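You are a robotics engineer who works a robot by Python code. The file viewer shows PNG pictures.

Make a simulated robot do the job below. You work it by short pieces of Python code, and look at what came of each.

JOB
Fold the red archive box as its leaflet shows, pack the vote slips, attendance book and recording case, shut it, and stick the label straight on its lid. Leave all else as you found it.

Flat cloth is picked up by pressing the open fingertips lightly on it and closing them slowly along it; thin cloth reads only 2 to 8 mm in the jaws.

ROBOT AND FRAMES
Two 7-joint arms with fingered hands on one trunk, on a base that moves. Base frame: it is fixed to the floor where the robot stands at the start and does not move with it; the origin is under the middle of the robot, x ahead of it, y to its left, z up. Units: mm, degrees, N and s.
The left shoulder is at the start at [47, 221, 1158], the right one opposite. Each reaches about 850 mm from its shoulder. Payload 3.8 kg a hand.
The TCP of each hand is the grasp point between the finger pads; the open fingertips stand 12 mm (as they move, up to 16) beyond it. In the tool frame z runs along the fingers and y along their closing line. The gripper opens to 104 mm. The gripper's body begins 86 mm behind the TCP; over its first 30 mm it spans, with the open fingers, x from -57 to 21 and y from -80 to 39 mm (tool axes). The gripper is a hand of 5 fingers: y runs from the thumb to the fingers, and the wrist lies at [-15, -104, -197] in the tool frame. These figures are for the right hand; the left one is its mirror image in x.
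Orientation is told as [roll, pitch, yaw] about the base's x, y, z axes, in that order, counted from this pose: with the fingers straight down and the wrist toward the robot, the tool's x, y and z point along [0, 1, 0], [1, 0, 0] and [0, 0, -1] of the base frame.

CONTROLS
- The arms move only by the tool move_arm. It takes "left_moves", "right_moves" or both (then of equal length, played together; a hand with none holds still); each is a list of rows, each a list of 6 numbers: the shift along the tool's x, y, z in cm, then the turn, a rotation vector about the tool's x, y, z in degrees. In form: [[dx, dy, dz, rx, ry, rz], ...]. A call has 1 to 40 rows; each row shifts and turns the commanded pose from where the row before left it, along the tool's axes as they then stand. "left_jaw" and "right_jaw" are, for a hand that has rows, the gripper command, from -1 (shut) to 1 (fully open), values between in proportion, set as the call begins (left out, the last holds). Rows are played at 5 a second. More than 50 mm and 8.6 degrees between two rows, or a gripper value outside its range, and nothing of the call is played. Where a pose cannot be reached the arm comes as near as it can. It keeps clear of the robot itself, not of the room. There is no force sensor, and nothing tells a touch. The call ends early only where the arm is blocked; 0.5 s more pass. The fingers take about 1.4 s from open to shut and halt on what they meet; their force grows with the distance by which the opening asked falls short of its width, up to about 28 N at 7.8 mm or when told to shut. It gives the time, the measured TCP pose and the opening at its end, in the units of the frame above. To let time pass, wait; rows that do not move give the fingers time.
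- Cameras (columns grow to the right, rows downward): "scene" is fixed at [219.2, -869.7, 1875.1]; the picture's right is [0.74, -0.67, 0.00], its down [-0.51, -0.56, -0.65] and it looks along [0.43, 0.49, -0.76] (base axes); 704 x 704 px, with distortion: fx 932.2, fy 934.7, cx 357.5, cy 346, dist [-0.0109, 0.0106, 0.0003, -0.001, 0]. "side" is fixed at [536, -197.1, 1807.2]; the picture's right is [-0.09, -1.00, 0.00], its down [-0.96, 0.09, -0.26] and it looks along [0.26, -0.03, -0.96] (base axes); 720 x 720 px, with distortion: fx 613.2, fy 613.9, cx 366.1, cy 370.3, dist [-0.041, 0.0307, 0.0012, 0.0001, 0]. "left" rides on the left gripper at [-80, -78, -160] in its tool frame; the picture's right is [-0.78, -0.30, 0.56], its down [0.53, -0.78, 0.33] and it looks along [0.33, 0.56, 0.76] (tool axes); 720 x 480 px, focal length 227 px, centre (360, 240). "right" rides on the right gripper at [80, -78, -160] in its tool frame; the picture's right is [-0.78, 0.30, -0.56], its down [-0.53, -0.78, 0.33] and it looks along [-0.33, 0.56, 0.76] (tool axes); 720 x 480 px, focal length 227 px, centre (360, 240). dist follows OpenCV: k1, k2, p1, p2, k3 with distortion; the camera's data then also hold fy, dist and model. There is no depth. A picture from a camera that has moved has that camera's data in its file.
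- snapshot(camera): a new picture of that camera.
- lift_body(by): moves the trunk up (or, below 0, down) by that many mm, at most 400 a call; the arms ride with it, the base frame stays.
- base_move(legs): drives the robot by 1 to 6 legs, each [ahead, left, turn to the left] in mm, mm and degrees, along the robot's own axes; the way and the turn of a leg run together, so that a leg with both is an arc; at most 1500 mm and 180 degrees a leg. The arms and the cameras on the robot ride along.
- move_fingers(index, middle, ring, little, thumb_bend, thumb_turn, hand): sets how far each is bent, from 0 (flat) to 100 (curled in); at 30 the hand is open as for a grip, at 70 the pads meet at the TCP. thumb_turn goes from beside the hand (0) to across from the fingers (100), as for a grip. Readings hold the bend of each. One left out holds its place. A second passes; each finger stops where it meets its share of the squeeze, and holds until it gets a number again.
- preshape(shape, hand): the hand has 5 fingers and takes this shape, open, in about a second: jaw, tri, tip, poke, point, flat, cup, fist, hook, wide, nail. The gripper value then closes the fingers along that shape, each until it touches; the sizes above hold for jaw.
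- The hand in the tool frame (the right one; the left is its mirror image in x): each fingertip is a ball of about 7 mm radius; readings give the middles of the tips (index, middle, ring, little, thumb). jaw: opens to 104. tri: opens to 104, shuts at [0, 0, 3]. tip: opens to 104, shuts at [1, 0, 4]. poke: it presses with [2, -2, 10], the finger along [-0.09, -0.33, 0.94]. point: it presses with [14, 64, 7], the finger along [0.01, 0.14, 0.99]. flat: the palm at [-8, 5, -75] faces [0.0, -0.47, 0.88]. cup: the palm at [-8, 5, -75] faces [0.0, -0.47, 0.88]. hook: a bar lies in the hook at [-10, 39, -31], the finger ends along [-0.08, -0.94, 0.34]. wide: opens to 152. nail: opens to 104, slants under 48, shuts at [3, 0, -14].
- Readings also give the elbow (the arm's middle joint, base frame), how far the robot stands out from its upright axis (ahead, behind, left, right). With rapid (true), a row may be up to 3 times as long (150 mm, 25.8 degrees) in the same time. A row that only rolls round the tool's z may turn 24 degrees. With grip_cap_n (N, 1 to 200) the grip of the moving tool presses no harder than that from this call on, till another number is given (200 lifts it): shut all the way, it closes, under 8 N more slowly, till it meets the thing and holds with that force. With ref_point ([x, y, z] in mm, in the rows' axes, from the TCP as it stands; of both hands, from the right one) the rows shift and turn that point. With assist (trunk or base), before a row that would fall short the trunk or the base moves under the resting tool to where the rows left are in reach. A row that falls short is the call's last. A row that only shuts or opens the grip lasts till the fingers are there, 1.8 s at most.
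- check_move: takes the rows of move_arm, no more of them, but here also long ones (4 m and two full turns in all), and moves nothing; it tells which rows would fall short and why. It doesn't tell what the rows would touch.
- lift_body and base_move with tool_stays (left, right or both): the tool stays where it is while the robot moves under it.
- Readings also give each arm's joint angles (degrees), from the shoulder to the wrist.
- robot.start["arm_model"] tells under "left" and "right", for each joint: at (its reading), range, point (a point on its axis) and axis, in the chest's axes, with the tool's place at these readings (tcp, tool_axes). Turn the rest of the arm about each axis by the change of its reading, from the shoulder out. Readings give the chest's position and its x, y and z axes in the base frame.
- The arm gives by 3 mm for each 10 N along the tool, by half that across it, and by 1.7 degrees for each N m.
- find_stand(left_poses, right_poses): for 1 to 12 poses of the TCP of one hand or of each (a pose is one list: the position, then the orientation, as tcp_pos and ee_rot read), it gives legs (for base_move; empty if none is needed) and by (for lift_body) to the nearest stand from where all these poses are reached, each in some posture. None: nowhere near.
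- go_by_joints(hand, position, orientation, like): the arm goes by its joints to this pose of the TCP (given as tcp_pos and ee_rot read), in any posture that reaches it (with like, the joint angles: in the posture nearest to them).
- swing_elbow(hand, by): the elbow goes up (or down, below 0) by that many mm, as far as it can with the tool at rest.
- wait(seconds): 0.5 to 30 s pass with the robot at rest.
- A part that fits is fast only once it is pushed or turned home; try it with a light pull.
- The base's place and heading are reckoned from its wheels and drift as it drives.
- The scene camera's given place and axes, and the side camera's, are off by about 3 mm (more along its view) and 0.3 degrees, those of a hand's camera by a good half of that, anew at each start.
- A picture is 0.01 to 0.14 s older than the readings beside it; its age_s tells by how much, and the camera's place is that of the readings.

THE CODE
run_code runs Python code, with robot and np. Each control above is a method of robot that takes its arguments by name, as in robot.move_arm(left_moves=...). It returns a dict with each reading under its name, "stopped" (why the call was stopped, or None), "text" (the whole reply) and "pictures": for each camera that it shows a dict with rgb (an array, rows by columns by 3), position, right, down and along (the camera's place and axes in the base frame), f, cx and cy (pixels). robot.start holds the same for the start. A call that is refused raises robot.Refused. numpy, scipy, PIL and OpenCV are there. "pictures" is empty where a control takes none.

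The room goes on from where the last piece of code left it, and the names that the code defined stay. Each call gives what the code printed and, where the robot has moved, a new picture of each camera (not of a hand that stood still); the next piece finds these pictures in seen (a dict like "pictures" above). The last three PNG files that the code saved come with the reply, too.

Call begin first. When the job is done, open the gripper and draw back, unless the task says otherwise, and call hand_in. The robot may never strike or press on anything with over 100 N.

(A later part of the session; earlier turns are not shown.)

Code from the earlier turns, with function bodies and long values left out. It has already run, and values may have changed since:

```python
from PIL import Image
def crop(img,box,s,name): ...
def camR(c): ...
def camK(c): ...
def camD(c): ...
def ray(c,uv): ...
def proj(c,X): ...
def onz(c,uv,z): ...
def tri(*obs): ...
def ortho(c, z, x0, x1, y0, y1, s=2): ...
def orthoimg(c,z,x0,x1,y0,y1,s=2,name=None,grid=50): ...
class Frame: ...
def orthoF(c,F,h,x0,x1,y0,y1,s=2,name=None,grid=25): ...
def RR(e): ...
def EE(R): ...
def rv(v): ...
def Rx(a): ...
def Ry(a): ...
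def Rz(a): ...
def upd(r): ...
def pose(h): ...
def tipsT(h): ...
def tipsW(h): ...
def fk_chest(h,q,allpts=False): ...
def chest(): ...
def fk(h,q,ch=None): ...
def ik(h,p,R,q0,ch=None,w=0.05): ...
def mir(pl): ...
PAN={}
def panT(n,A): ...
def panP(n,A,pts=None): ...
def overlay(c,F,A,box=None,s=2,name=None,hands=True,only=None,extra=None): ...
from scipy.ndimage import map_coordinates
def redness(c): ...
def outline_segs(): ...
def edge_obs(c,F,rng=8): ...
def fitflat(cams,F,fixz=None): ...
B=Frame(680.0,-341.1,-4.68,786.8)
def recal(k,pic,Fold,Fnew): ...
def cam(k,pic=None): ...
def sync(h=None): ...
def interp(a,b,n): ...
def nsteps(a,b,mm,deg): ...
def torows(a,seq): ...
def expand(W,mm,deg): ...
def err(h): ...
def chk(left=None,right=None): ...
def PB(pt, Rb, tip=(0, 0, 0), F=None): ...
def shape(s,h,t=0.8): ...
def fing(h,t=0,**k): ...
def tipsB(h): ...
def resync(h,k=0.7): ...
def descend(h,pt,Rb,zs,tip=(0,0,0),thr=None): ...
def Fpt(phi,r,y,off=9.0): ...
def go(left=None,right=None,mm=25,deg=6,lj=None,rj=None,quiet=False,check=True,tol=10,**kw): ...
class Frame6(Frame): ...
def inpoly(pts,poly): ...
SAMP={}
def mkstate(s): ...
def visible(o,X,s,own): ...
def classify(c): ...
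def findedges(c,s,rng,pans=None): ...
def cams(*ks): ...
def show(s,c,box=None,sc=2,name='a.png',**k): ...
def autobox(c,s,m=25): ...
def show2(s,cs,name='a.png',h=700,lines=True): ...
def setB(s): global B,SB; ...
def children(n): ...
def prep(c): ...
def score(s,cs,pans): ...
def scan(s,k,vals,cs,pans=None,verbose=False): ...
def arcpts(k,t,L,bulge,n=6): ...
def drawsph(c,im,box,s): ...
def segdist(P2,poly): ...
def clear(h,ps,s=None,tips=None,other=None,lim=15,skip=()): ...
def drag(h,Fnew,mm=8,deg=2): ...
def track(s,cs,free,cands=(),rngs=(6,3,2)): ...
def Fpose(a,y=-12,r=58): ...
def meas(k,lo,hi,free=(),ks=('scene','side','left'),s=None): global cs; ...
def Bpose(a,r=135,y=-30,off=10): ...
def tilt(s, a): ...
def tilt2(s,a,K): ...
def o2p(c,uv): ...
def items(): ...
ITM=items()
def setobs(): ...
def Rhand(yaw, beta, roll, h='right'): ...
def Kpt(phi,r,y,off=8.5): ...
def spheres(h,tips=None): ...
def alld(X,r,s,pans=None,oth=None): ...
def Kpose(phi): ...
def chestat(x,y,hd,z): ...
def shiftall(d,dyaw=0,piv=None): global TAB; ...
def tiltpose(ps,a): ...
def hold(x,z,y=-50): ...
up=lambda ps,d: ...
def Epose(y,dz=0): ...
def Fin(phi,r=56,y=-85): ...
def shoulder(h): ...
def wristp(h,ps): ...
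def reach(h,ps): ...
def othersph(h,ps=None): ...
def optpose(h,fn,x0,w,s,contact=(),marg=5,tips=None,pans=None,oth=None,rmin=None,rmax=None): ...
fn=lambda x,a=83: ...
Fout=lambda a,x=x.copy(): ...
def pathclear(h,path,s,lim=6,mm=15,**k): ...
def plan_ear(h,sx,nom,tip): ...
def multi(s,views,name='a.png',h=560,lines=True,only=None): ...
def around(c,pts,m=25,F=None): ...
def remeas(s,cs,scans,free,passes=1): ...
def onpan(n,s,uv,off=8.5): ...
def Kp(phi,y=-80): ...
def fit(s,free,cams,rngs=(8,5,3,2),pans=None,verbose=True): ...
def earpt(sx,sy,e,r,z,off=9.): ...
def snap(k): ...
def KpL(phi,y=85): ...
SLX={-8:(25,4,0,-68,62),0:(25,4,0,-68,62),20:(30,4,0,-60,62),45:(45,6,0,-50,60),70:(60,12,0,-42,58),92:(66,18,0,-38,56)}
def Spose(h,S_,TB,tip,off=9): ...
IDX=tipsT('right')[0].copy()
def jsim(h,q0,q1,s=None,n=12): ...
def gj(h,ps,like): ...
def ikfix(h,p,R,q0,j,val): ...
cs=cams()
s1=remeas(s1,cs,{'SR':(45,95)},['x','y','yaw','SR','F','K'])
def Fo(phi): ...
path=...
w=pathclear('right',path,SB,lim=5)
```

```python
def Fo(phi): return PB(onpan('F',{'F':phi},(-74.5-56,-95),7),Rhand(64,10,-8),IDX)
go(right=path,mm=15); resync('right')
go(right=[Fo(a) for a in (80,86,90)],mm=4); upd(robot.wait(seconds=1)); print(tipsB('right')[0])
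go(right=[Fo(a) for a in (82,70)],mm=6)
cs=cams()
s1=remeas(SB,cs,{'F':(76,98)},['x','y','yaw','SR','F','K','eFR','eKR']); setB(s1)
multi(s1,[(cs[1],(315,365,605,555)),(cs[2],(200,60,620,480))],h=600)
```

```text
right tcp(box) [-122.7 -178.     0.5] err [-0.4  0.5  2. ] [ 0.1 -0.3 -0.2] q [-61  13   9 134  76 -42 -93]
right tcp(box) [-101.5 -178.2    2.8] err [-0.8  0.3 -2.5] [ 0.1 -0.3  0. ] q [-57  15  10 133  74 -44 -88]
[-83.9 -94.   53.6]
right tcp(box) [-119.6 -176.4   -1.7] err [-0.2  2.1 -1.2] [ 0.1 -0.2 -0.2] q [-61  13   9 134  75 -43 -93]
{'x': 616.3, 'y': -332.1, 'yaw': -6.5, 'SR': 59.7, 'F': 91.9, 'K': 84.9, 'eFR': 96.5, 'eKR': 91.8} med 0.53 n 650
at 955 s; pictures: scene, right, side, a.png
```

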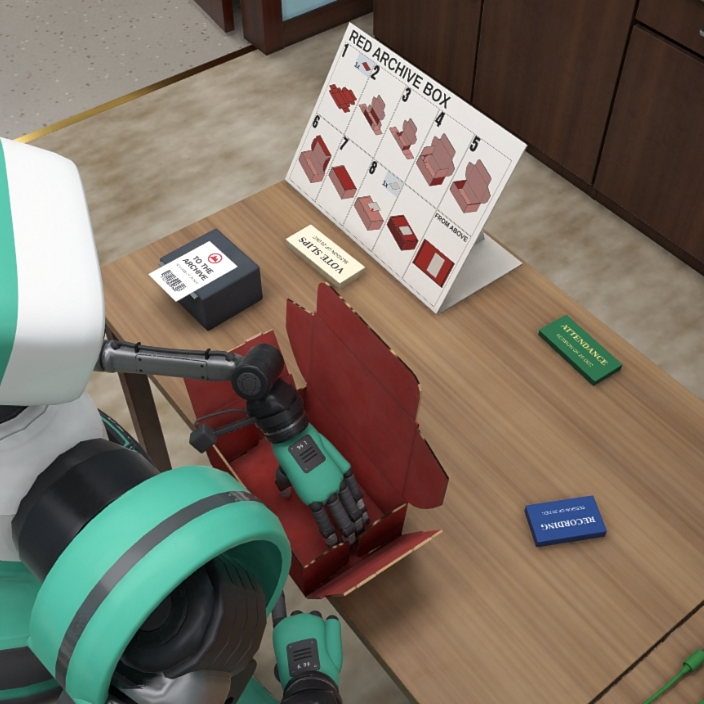

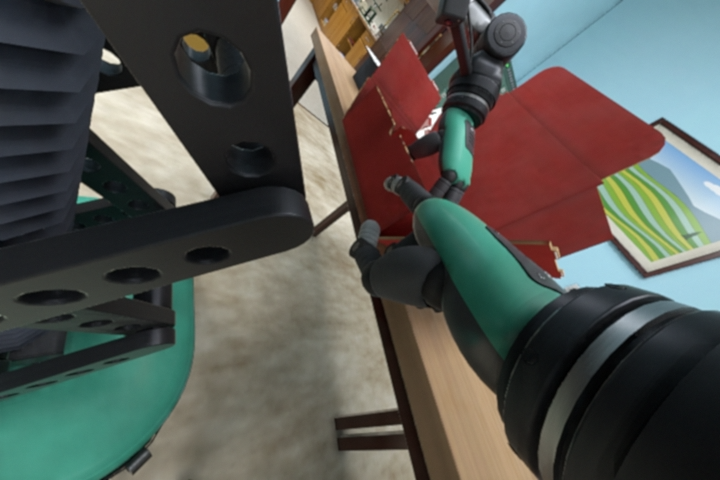

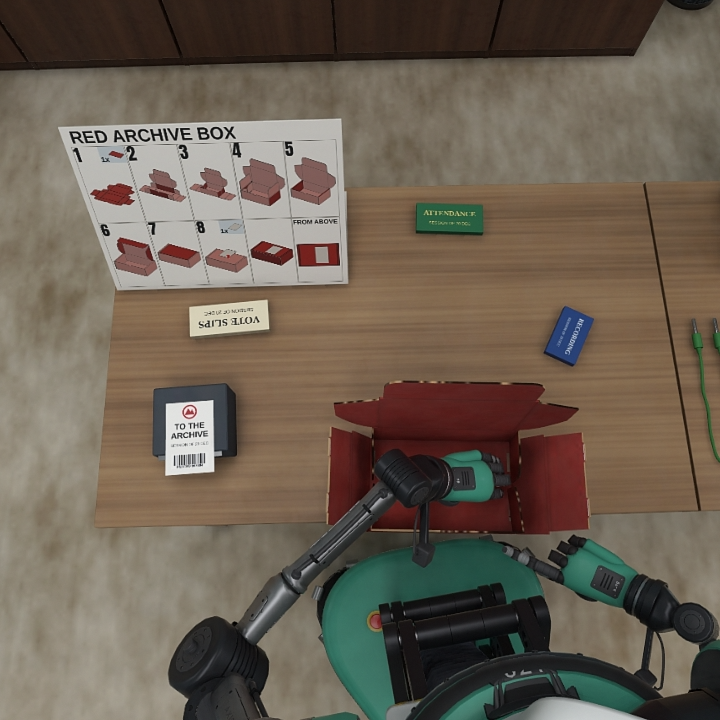

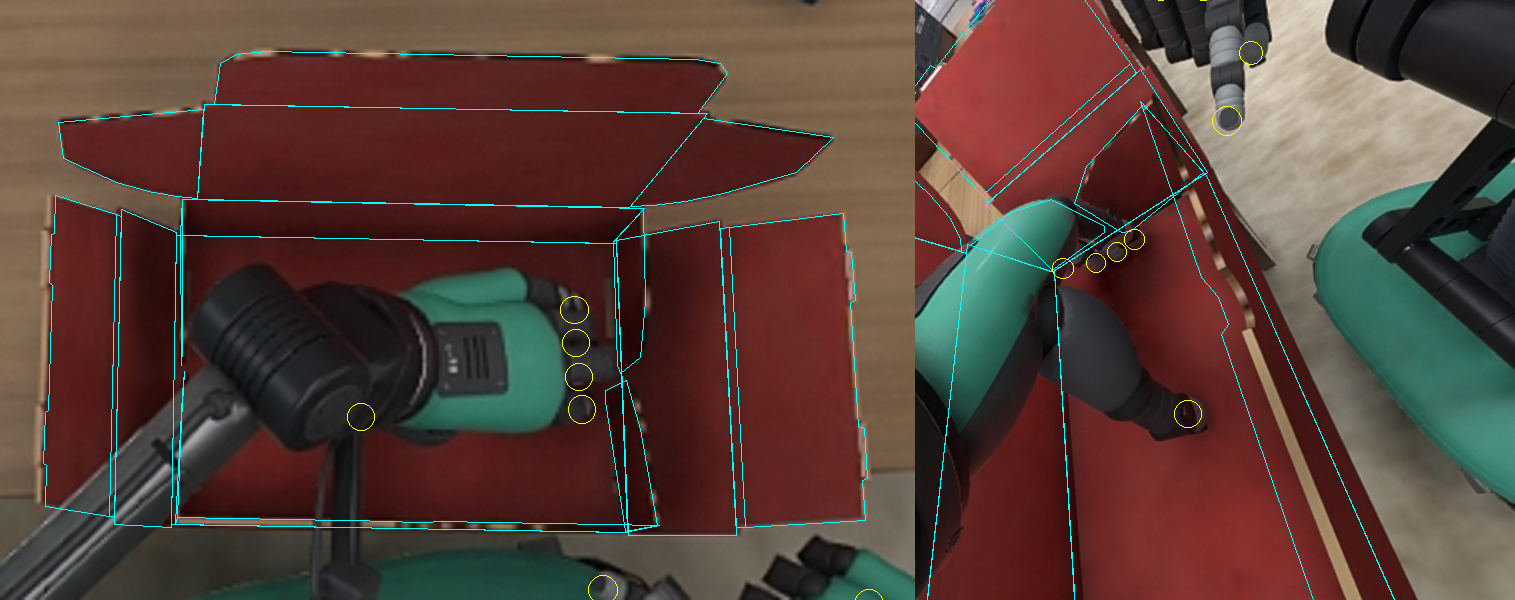

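```python
TH=1.1
ORI={}
for n,(par,hp,ax,pl) in PAN.items():
    p=np.array(pl,float); ORI[n]=np.sign(np.sum(p[:,0]*np.roll(p[:,1],-1)-np.roll(p[:,0],-1)*p[:,1]))
def findedges(c,s,rng,pans=None):
    F,A=mkstate(s); prep(c); a=c.setdefault('a',classify(c)[0]); red,wood=c['red'],c['wood']; H,W=red.shape; out=[]
    for n in (pans or SAMP):
        if n not in SAMP: continue
        sp=SAMP[n]; Ti=np.linalg.inv(panT(n,A)); cl=Ti[:3,:3]@F.l(c['position'])+Ti[:3,3]; zz=TH*np.sign(cl[2])
        L=np.c_[sp[:,:2],np.full(len(sp),zz)]; outw=np.c_[sp[:,3],-sp[:,2],np.zeros(len(sp))]*ORI[n]
        X=F.w(panP(n,A,L)); X2=F.w(panP(n,A,L+np.c_[sp[:,2:],np.zeros(len(sp))])); X3=F.w(panP(n,A,L+outw))
        dep=(X-c['position'])@c['along']; ok=visible(c['position'],X,s,n)&(dep>30)
        u=proj(c,X); tg=proj(c,X2)-u; ln=np.linalg.norm(tg,axis=1); tg/=ln[:,None]+1e-9; nn=np.c_[-tg[:,1],tg[:,0]]
        so=((proj(c,X3)-u)*nn).sum(1); nn*=np.sign(so)[:,None]; ppm=c['f']/np.maximum(dep,30)
        for i in np.where(ok&(ln>0.15)&(np.abs(so)>0.12*ppm))[0]:
            rp=float(np.clip(rng*1.4*ppm[i],rng*.8,22)); ts=np.arange(-rp-2,rp+2.01,.5); pp=u[i]+ts[:,None]*nn[i]
            if pp.min()<1 or pp[:,0].max()>W-2 or pp[:,1].max()>H-2: continue
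            v=np.stack([map_coordinates(a[...,k],[pp[:,1],pp[:,0]],order=1) for k in range(3)],1)
            g=np.linalg.norm(v[2:]-v[:-2],axis=1); gm=g[3:-3].max()
            if gm<7: continue
            pk=[k for k in range(3,len(g)-3) if g[k]>=g[k-1] and g[k]>=g[k+1] and g[k]>=max(7,.45*gm)]
            if not pk: continue
            k=pk[0]; ij=[(int(round(q[1])),int(round(q[0]))) for q in (pp[max(k-3,0)],pp[min(k+5,len(pp)-1)])]
            if not(red[ij[0]] and (red[ij[1]] or wood[ij[1]])): continue
            dn=g[k-1]-2*g[k]+g[k+1]; sub=0.5*(g[k-1]-g[k+1])/dn if dn<0 else 0
            out.append((n,L[i],u[i]+(ts[k+1]+.5*sub)*nn[i],nn[i],min(1,g[k]/20)/max(1,ppm[i]*1.3)))
    return out
FA=['x','y','yaw','F','K','SL','SR']
sa=fit(s1,FA,cs[:2],rngs=(4,3,2)); sb=fit(s1,FA,cs[2:],rngs=(5,3,2)); sc=fit(s1,FA+['z'],cs,rngs=(4,3,2))
multi(sc,[(cs[1],(315,365,605,555)),(cs[2],(200,60,620,480))],h=600)
```

```text
{'x': 616.5, 'y': -333.3, 'yaw': -6.4, 'F': 89.9, 'K': 84.8, 'SL': 66.5, 'SR': 59.6} med 0.31 n 485
{'x': 610.7, 'y': -330.7, 'yaw': -6.2, 'F': 90.0, 'K': 85.6, 'SL': 66.1, 'SR': 57.9} med 0.52 n 195
{'x': 616.8, 'y': -332.7, 'yaw': -6.4, 'F': 90.0, 'K': 84.6, 'SL': 66.8, 'SR': 59.7, 'z': 781.9} med 0.35 n 579
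at 955 s; pictures: a.png
```

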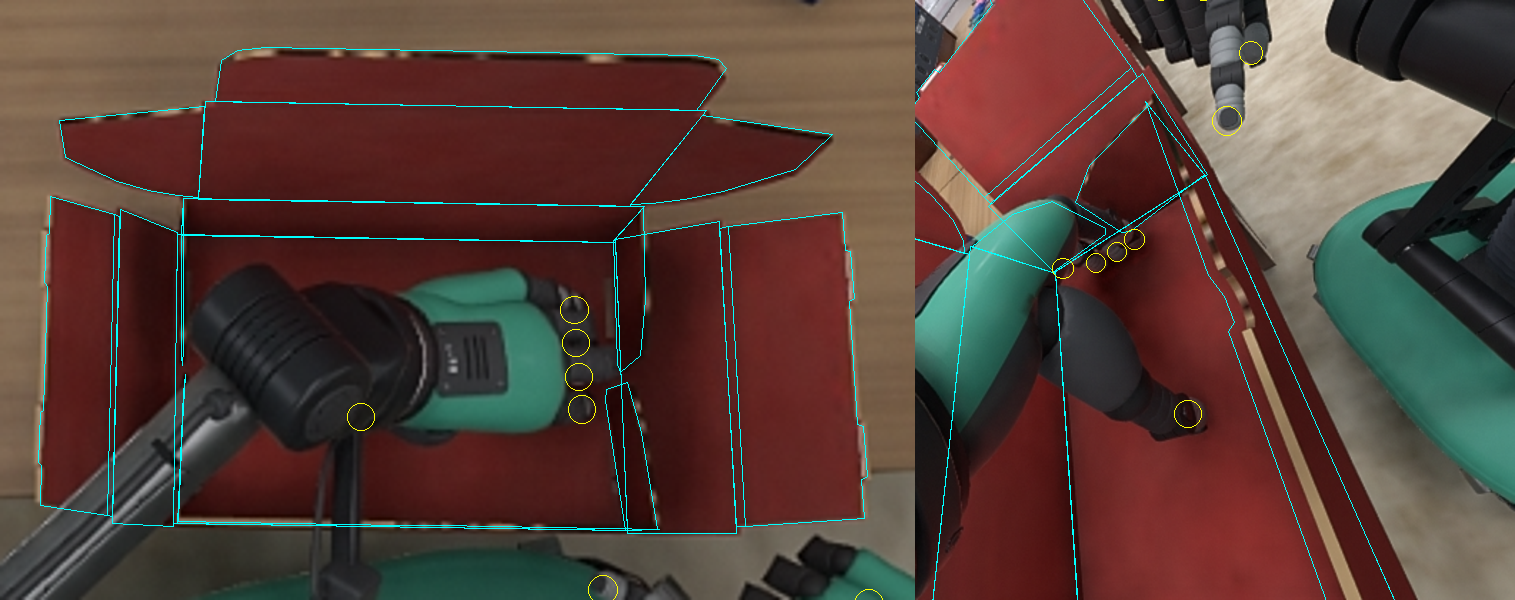

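```python
setB(sa)
go(left=PB([-12,-5,40],Rz(-87)),mm=10); resync('left')
path=[PB([-112,-150,52],Rhand(62,10,-5),IDX),PB([-105,-230,70],Rhand(62,12,0),IDX),PB([-20,-270,110],Rhand(75,20,0),IDX)]
w=pathclear('right',path,SB,lim=5); assert not w
go(right=path,mm=20); resync('right'); shape('jaw','right',0.5)
cs=cams()
sa=fit(SB,FA,cs[:2],rngs=(3,2))
for c in cs: fit(sa,['x','y','yaw','z'],[c],rngs=(6,4,2))
sb=fit(sa,['x','y','yaw','z'],cs[2:],rngs=(6,4,2))
def marks(c,ks=('case','label','slips','book')): return np.concatenate([ITM[k]['X']+[1.7,.4,-1.8] for k in ks])
ims=[overlay(cs[3],None,{},(330,120,600,400),2.2,extra=marks(0)),overlay(cs[0],None,{},(380,480,600,700),2.8),overlay(cs[1],None,{},(560,400,720,560),3.85)]
o=Image.new('RGB',(sum(i.width for i in ims),616)); x=0
for i in ims: o.paste(i,(x,0)); x+=i.width
o.save('a.png')
```

```text
left tcp(box) [-11.8  -6.   41.3] err [ 0.2 -1.   1.3] [ 0.  -0.1  0. ] q [ 29  32 -54 111  64 -70 -43]
path {} reach 301 359
right tcp(box) [ -33.2 -359.5   71.6] err [ 0.7  1.7 -1. ] [ 0.1  0.3 -0. ] q [-40  30  40 120  91 -84 -78]
{'x': 616.5, 'y': -333.2, 'yaw': -6.4, 'F': 90.1, 'K': 84.8, 'SL': 66.6, 'SR': 59.7} med 0.31 n 488
{'x': 616.3, 'y': -333.5, 'yaw': -6.4, 'z': 784.6} med 0.29 n 257
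{'x': 616.8, 'y': -332.7, 'yaw': -6.5, 'z': 784.0} med 0.32 n 239
{'x': 610.0, 'y': -333.4, 'yaw': -6.6, 'z': 782.7} med 0.31 n 131
{'x': 615.1, 'y': -331.6, 'yaw': -5.9, 'z': 783.2} med 0.41 n 134
{'x': 610.5, 'y': -334.2, 'yaw': -6.5, 'z': 782.6} med 0.53 n 223
at 966 s; pictures: scene, right, left, side, a.png
```

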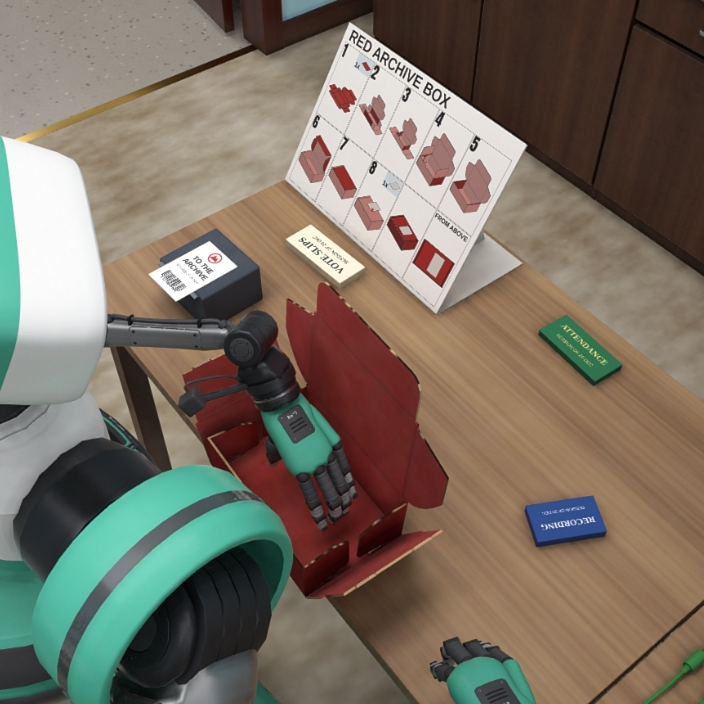

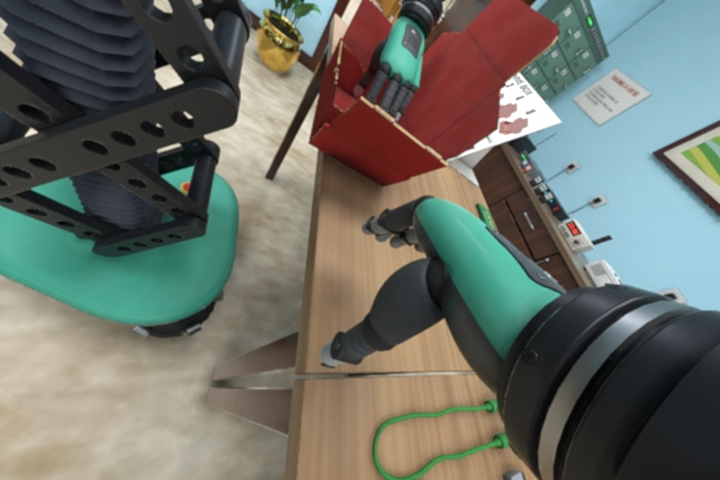

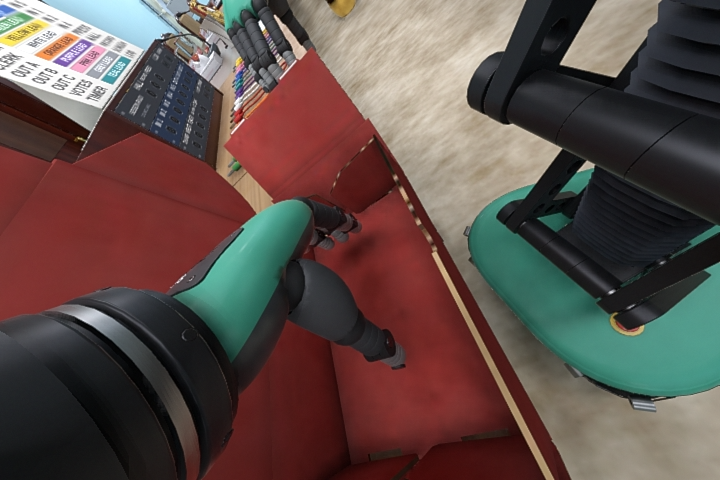

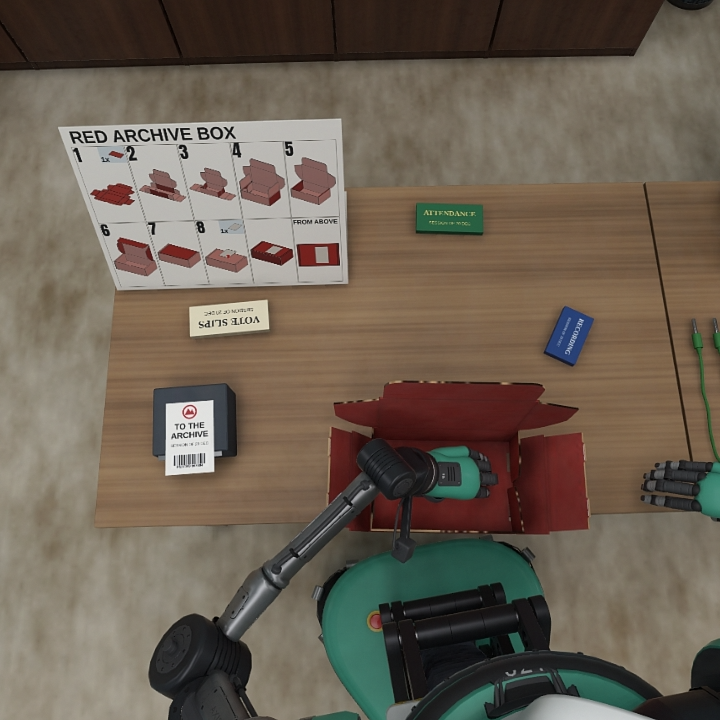

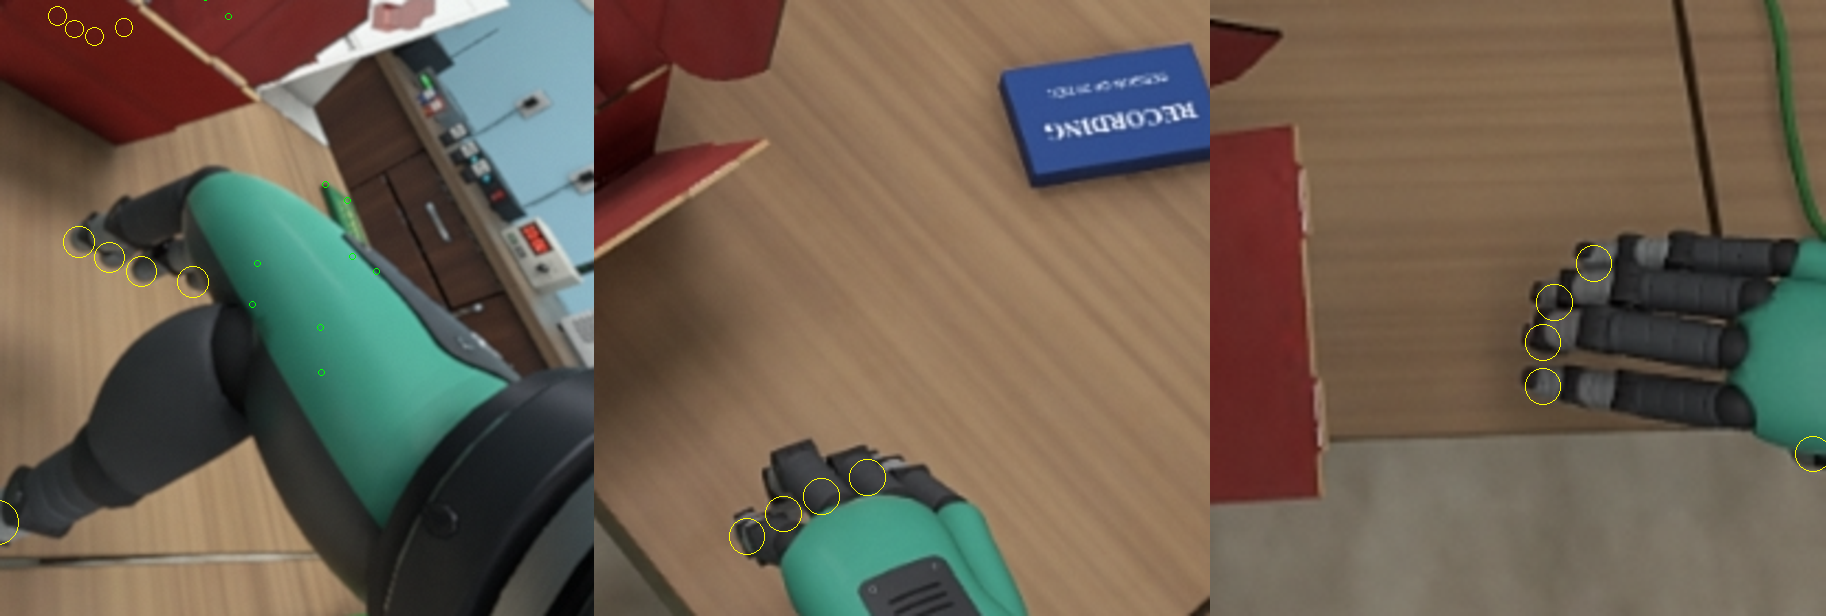

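```python
shiftall([-2,0,-0.5]); setB(dict(sa,x=sa['x']-2))
JAW=tipsT('right').copy(); print(JAW)
def jawtips(g,h='right'):
    t=np.array([[6,g,3],[-11,g,4],[-27.5,g+1,0],[-43,g*.9+4,-19+(59-g)*.13],[0,-g,2.5]],float)
    if h=='left': t[:,0]*=-1
    return t
def jv(g): return float(np.clip((2*g-14)/52-1,-1,1))
def rollstate(S_,psi,sd): return {'S'+sd:S_,'r'+sd:psi/2,'I'+sd:psi/2}
def rollpose(h,S_,psi,r,p=None,g=None,zA=None,xc=-10,off=8.5,offA=9.0):
    sy=1 if h=='left' else -1; sd='L' if sy>0 else 'R'
    Bp=onpan('I'+sd,rollstate(S_,psi,sd),(0,sy*(197.5+r)),off); u,z=117-sy*Bp[1],Bp[2]
    if zA is not None:
        p=np.degrees(np.arctan2(z-zA,u+offA)); g=np.hypot(z-zA,u+offA)/2
    R=Rz(-sy*90)@Ry(-p)
    return PB([xc,Bp[1],Bp[2]],R,(0,g,3.5)),g,p
STEPS=[(50,0,50,35,45,None),(60,0,50,35,45,None),(75,5,50,35,45,None),(90,15,50,35,45,None),(90,35,50,35,45,None),(90,55,50,35,45,None),(90,75,50,35,45,None),
(90,90,50,None,None,44),(90,105,50,None,None,42),(90,120,49,None,None,41),(90,135,47,None,None,40),(90,150,45,None,None,39),(90,162,44,None,None,38),(90,172,43,None,None,37),(90,180,42,None,None,36)]
HL=PB([-10,42,10],Rz(-88))
print(clear('left',HL,SB,tips=jawtips(52,'left'),lim=25))
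for st in STEPS:
    ps,g,p=rollpose('right',*st); s=dict(SB,**rollstate(max(st[0],60),st[1],'R'))
    print(st[:2],round(g,1),round(p),round(reach('right',ps)),clear('right',ps,s,tips=jawtips(g),other=HL,lim=6))
```

```text
[[  6.1  56.1   4. ]
 [-11.   59.1   4. ]
 [-26.9  59.6  -0.6]
 [-42.5  56.8 -18.8]
 [  0.  -59.8   1.6]]
{'table': ('tip1', -1.0), 'base': ('tip1', -1.8), 'eKL': ('f4', 16.7), 'eFL': ('f4', 4.5), 'SL': ('tip4', 15.9)}
(50, 0) 45 35 416 {}
(60, 0) 45 35 400 {'IR': ('f2', -7.8)}
(75, 5) 45 35 376 {'IR': ('f1', -5.4)}
(90, 15) 45 35 361 {'IR': ('tip1', 0.3)}
(90, 35) 45 35 360 {'IR': ('tip1', 0.2)}
(90, 55) 45 35 365 {'IR': ('tip1', 0.2)}
(90, 75) 45 35 374 {'IR': ('tip1', 0.2)}
(90, 90) 38.3 34 378 {'SR': ('tip4', 1.3), 'IR': ('tip1', 0.3)}
(90, 105) 35.8 26 363 {'SR': ('tip4', 1.1), 'IR': ('tip1', 0.3)}
(90, 120) 31.9 18 351 {'SR': ('tip4', 1.0), 'IR': ('tip1', 0.4)}
(90, 135) 27.3 10 343 {'SR': ('tip4', 0.9), 'IR': ('tip1', 0.4)}
(90, 150) 22.4 3 338 {'SR': ('tip4', 0.8), 'IR': ('tip1', 0.5)}
(90, 162) 18.3 -3 337 {'SR': ('tip4', 0.7), 'IR': ('tip1', 0.5)}
(90, 172) 14.8 -7 336 {'eFR': ('tip1', 3.6), 'SR': ('tip4', 0.6), 'IR': ('tip1', 0.6)}
(90, 180) 11.9 -8 336 {'eKR': ('tip1', 3.6), 'eFR': ('tip0', -1.9), 'SR': ('tip4', 0.6), 'IR': ('tip1', 0.6)}
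at 966 s; pictures: none, as the robot has not moved
```

```python
print(SB)
print(STEPS)
cs=cams('scene','side','left','right')
show2(SB,cs)
```

```text
{'x': np.float64(614.4889430792839), 'y': np.float64(-333.1932862619056), 'yaw': np.float64(-6.409694291602897), 'z': 784.5, 'F': np.float64(90.09019535159197), 'K': np.float64(84.80116346668112), 'lid': -1, 'dR': 0, 'eKR': np.float64(91.78961233868898), 'eFR': np.float64(96.49600396873933), 'eKL': 91, 'eFL': 92, 'SL': np.float64(66.59019054265092), 'IL': 0, 'SR': np.float64(59.662278087863044)}
[(50, 0, 50, 35, 45, None), (60, 0, 50, 35, 45, None), (75, 5, 50, 35, 45, None), (90, 15, 50, 35, 45, None), (90, 35, 50, 35, 45, None), (90, 55, 50, 35, 45, None), (90, 75, 50, 35, 45, None), (90, 90, 50, None, None, 44), (90, 105, 50, None, None, 42), (90, 120, 49, None, None, 41), (90, 135, 47, None, None, 40), (90, 150, 45, None, None, 39), (90, 162, 44, None, None, 38), (90, 172, 43, None, None, 37), (90, 180, 42, None, None, 36)]
at 970 s; pictures: none, as the robot has not moved
```

```python
cs=cams('scene','side','left','right')
pts=[[-90,-330,0],[-90,330,0],[330,330,0],[330,-330,0],[0,-250,200],[0,250,200]]
multi(SB,[around(cs[0],pts,5),around(cs[1],pts,5)],'a.png',h=700)
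multi(SB,[(cs[2],(0,0,720,480)),(cs[3],(0,0,720,480))],'b.png',h=480)
```

```text
at 973 s; pictures: a.png, b.png
```

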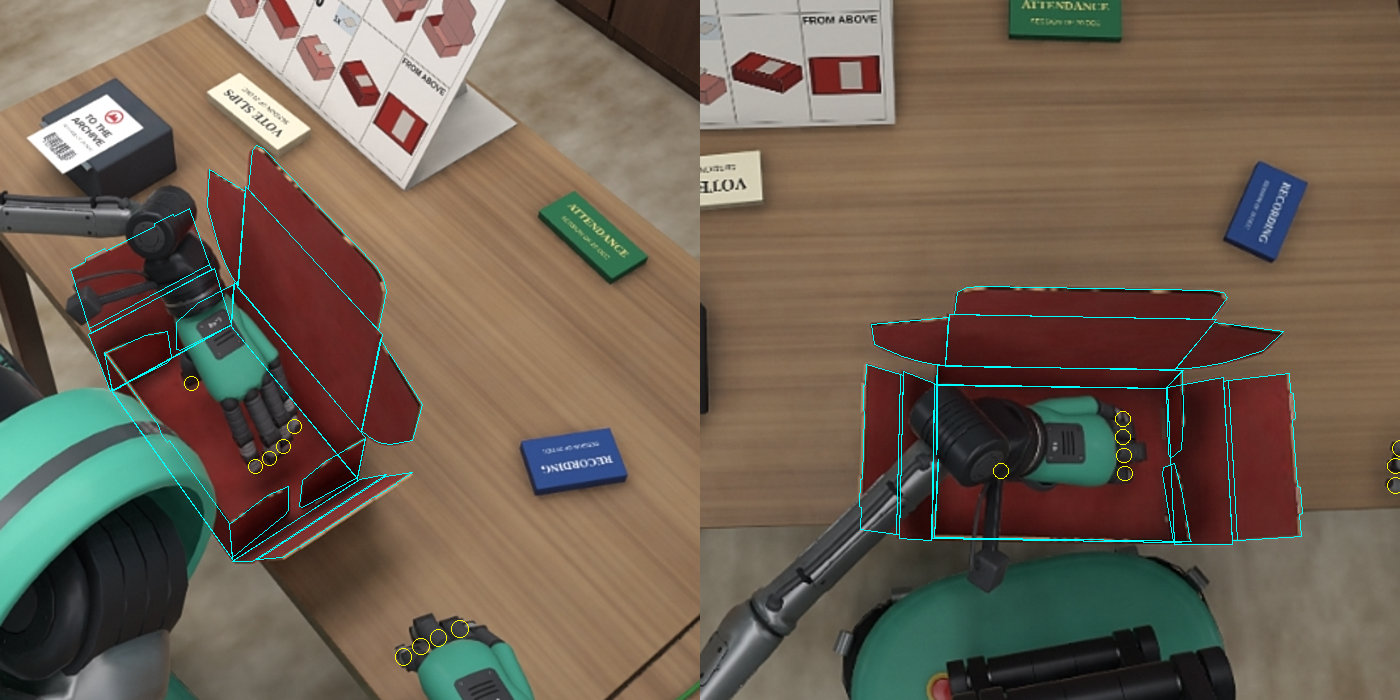

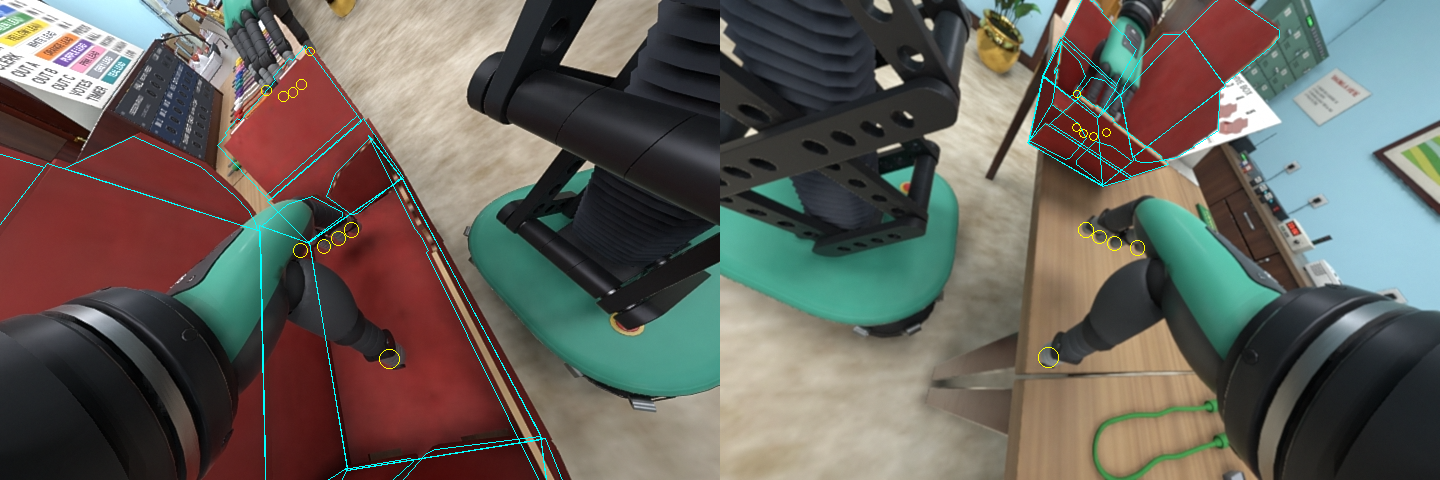

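```python
HL=PB([-10,42,10],Rz(-88))
print(clear('left',HL,SB,tips=jawtips(52,'left')))
go(left=up(HL,20),lj=jv(52))
upd(robot.wait(seconds=0.6))
print(tipsT('left'))
descend('left',(-10,42),Rz(-88),[12,7,4,2])
for st in [(45,0,50,40,45,None),(50,0,50,40,45,None),(55,0,50,40,45,None)]:
    ps,g,p=rollpose('right',*st); print(st,B.l(ps[0]),clear('right',ps,SB,tips=jawtips(g),lim=25),reach('right',ps))
ps0,g,p=rollpose('right',45,0,50,40,45,None)
pathclear('right',[ps0],SB,lim=20)
```

```text
{'table': ('tip1', -1.0), 'base': ('tip1', -1.8), 'eFL': ('f4', 4.5)}
left tcp(box) [-10.6  42.9  30.2] err [-0.6  0.9  0.2] [-0.2 -0.1  0.2] q [ 26  38 -51 111  70 -69 -51]
[[ -5.8  51.7   3.7]
 [ 11.4  52.    4.3]
 [ 28.2  53.1   0.7]
 [ 43.1  52.4 -16.6]
 [ -0.2 -52.9   3. ]]
12 [-1.1  1.  -1.2] [ 7.2  6.6 10.2 27.6  7.7]
7 [-0.2 -0.4  2.6] [ 6.3  5.8  9.5 26.8  6.1]
4 [ 0.1 -1.7  5.7] [ 6.9  6.4 10.1 27.5  5.8]
2 [-0.3 -1.6  7.7] [ 6.9  6.4 10.2 27.6  5.8]
(45, 0, 50, 40, 45, None) [ -10. -252.   60.] {'table': ('tip4', 21.7), 'IR': ('f1', 20.8)} 443.0864198562513
(50, 0, 50, 40, 45, None) [ -10.  -244.1   68.3] {'IR': ('f1', 10.0)} 434.1475799206832
(55, 0, 50, 40, 45, None) [ -10.  -235.5   75.8] {'IR': ('f1', 0.2)} 425.5220485117019
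path {'table': ('tip4', 12.9), 'IR': ('f1', 14.4)} reach 369 443
at 982 s; pictures: scene, left, side
```

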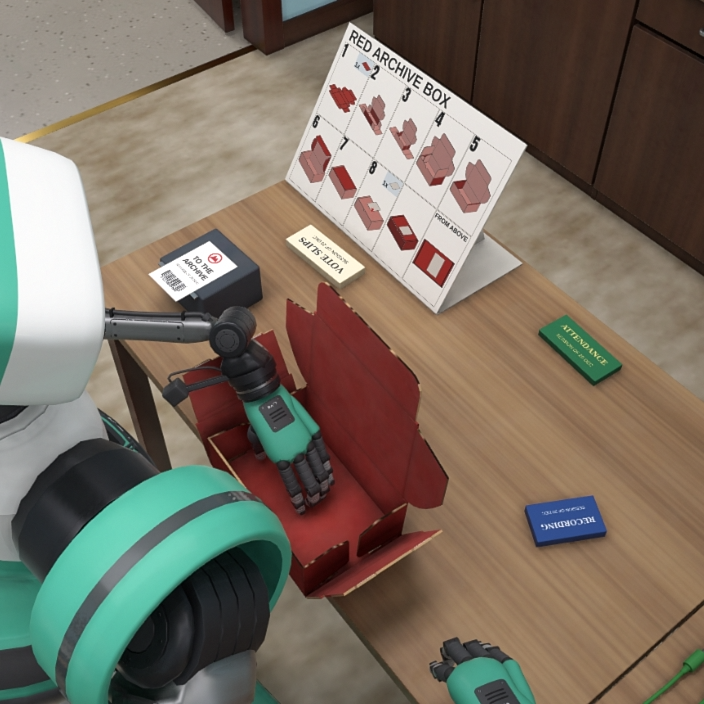

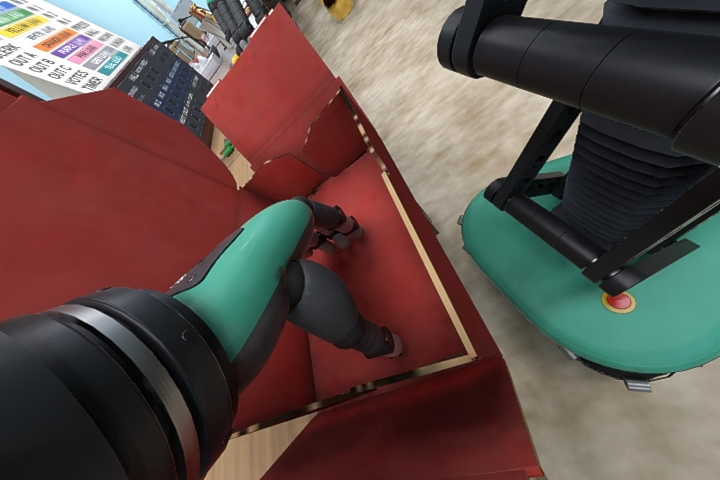

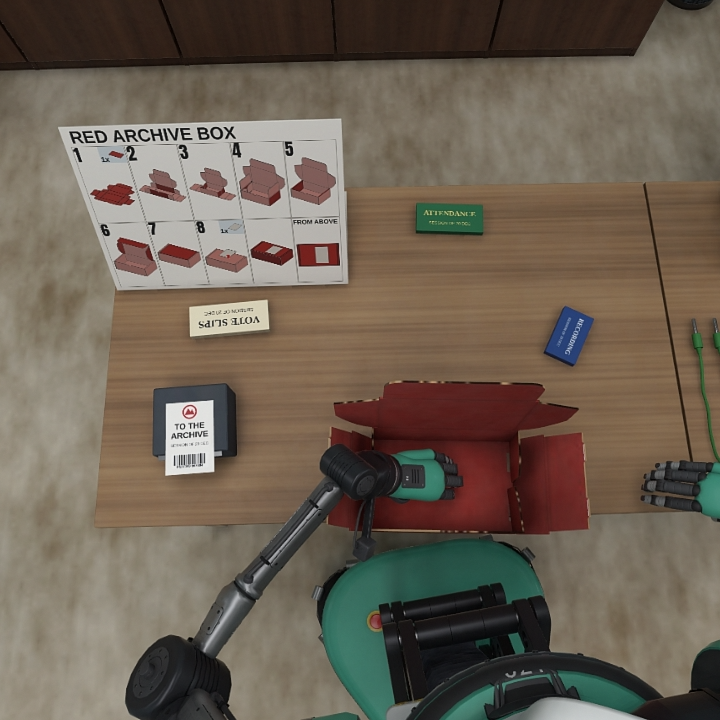

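```python
mid=PB([-15,-310,85],Rz(85)@Ry(-48))
pathclear('right',[mid,ps0],SB,lim=25)
go(right=[mid,ps0],rj=jv(45))
print(tipsT('right'))
P=[rollpose('right',*st)[0] for st in [(55,0,50,40,45,None),(65,0,50,40,45,None),(75,3,50,38,45,None),(84,8,50,36,45,None)]]
go(right=P,mm=10)
print(err('left'))
cs=cams('scene','side','left','right')
def setI(s,sd,psi): s=dict(s); s['r'+sd]=psi/2; s['I'+sd]=psi/2; return s
s=remeas(SB,cs,{'SR':(70,100),'rR':(-10,50),'IR':(-10,50)},['x','y','yaw','SR','rR','IR'])
show2(s,cs[:2])
multi(s,[(cs[2],(0,0,720,480)),(cs[3],(0,0,720,480))],'b.png',h=480)
```

```text
path {'table': ('tip4', 12.9), 'IR': ('f1', 14.4)} reach 375 467
right tcp(box) [ -11.7 -253.5   59.3] err [-1.7 -1.5 -0.7] [-0.3 -0.   0.3] q [-22  26  23 101 108 -94 -96]
[[  6.   45.    3.7]
 [-10.6  45.    3.8]
 [-27.   46.3  -0.3]
 [-42.6  46.6 -13.4]
 [ -0.5 -45.8   2.5]]
right tcp(box) [ -10.6 -170.   105.7] err [-0.6  0.3 -1. ] [-0.3 -0.1  0.3] q [-22  24  16 118 100 -84 -81]
(array([ 0. , -1.6,  7.8]), array([-0.6, -0.6,  0.3]))
{'x': 614.3, 'y': -332.9, 'yaw': -6.5, 'SR': 86.6, 'rR': -8.4, 'IR': 13.7} med 0.37 n 554
at 990 s; pictures: scene, right, side, a.png, b.png
```

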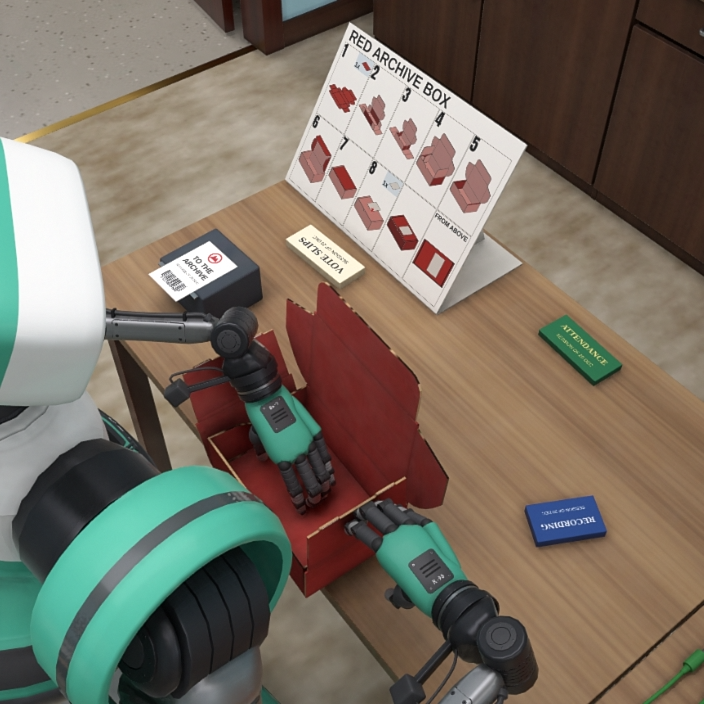

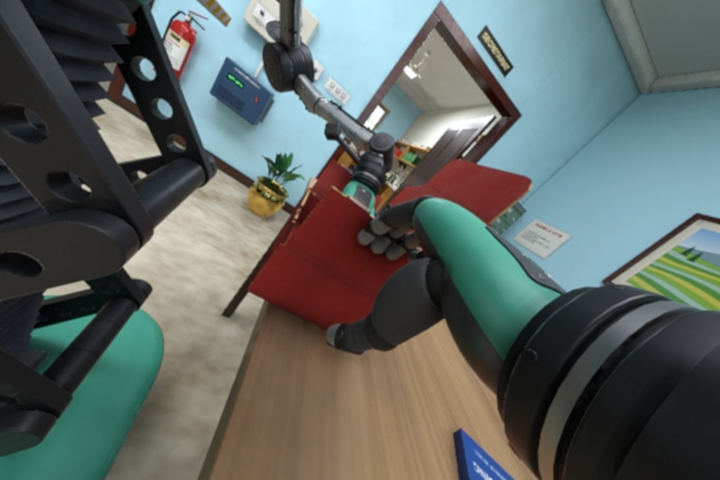

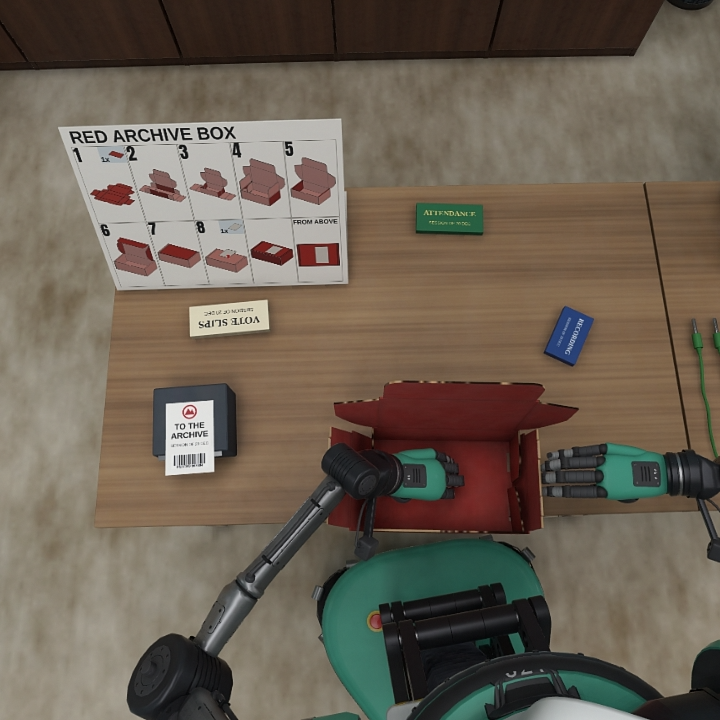

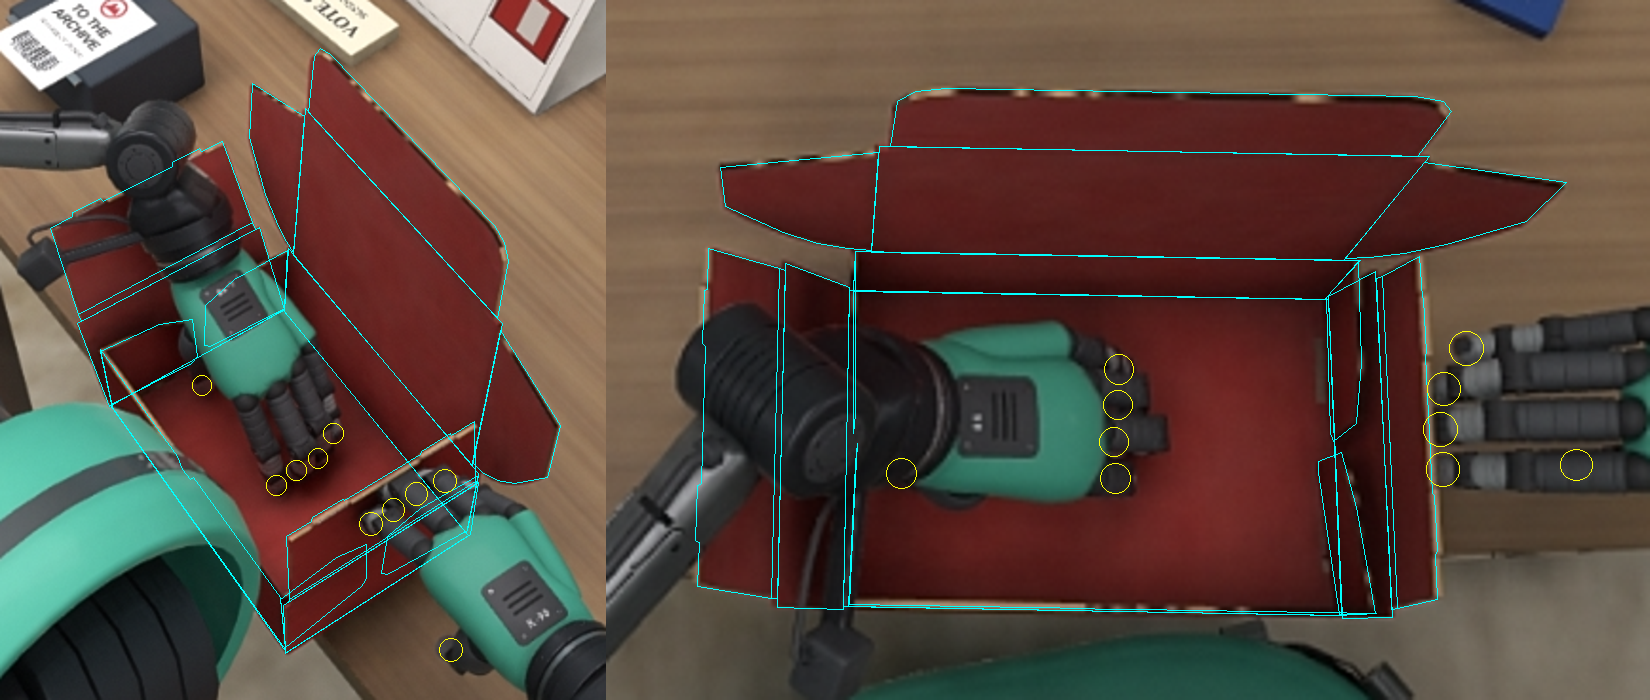

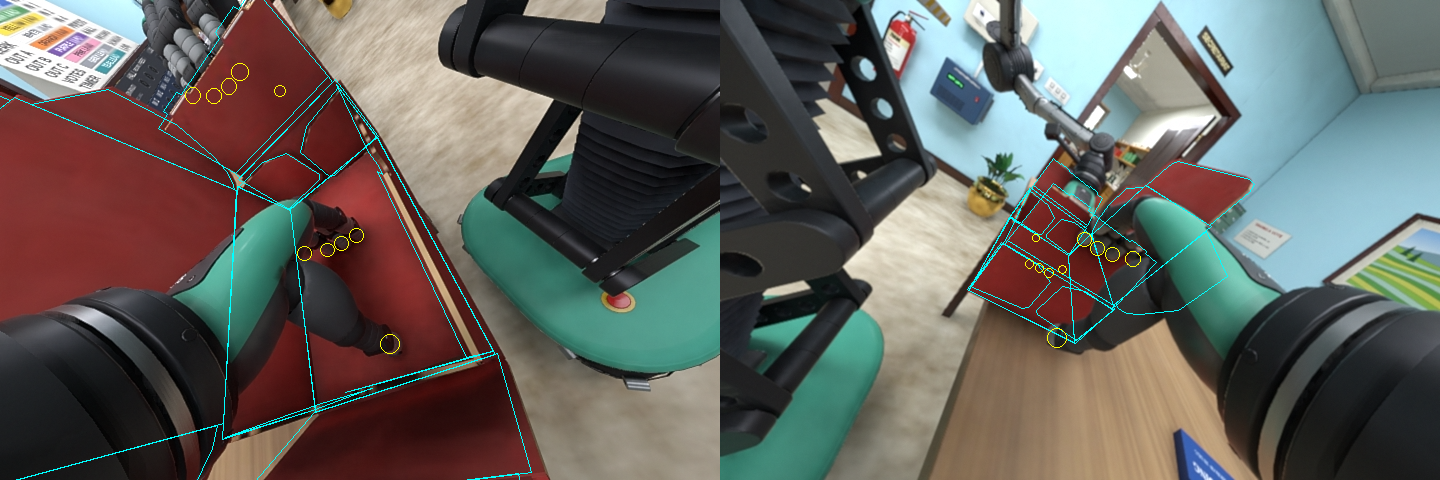

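```python
P=[rollpose('right',*st)[0] for st in [(90,15,50,35,45,None),(90,35,50,35,45,None),(90,55,50,35,45,None)]]
go(right=P,mm=6)
print(err('left'),tipsT('right'))
cs=cams('scene','side','left','right')
s=dict(s,SR=90,rR=25,IR=25)
s=remeas(s,cs,{'IR':(-10,80),'SR':(80,100)},['x','y','yaw','SR','rR','IR'])
show2(s,cs[:2])
multi(s,[(cs[2],(0,0,720,480)),(cs[3],(0,0,720,480))],'b.png',h=480)
```

```text
right tcp(box) [ -11.4 -117.7   92.2] err [-1.4 -0.7 -0.3] [ 0.2 -0.1  0.3] q [-20  21   8 119  93 -78 -79]
(array([-0.1, -1.6,  7.8]), array([-0.6, -0.6,  0.3])) [[  6.7  45.7   4.6]
 [-10.4  43.9   4.5]
 [-27.   46.3  -0.3]
 [-42.6  46.6 -13.4]
 [ -0.5 -45.8   2.5]]
{'x': 614.4, 'y': -333.3, 'yaw': -6.4, 'SR': 88.7, 'rR': 35.1, 'IR': 21.9} med 0.35 n 508
at 993 s; pictures: scene, right, side, a.png, b.png
```

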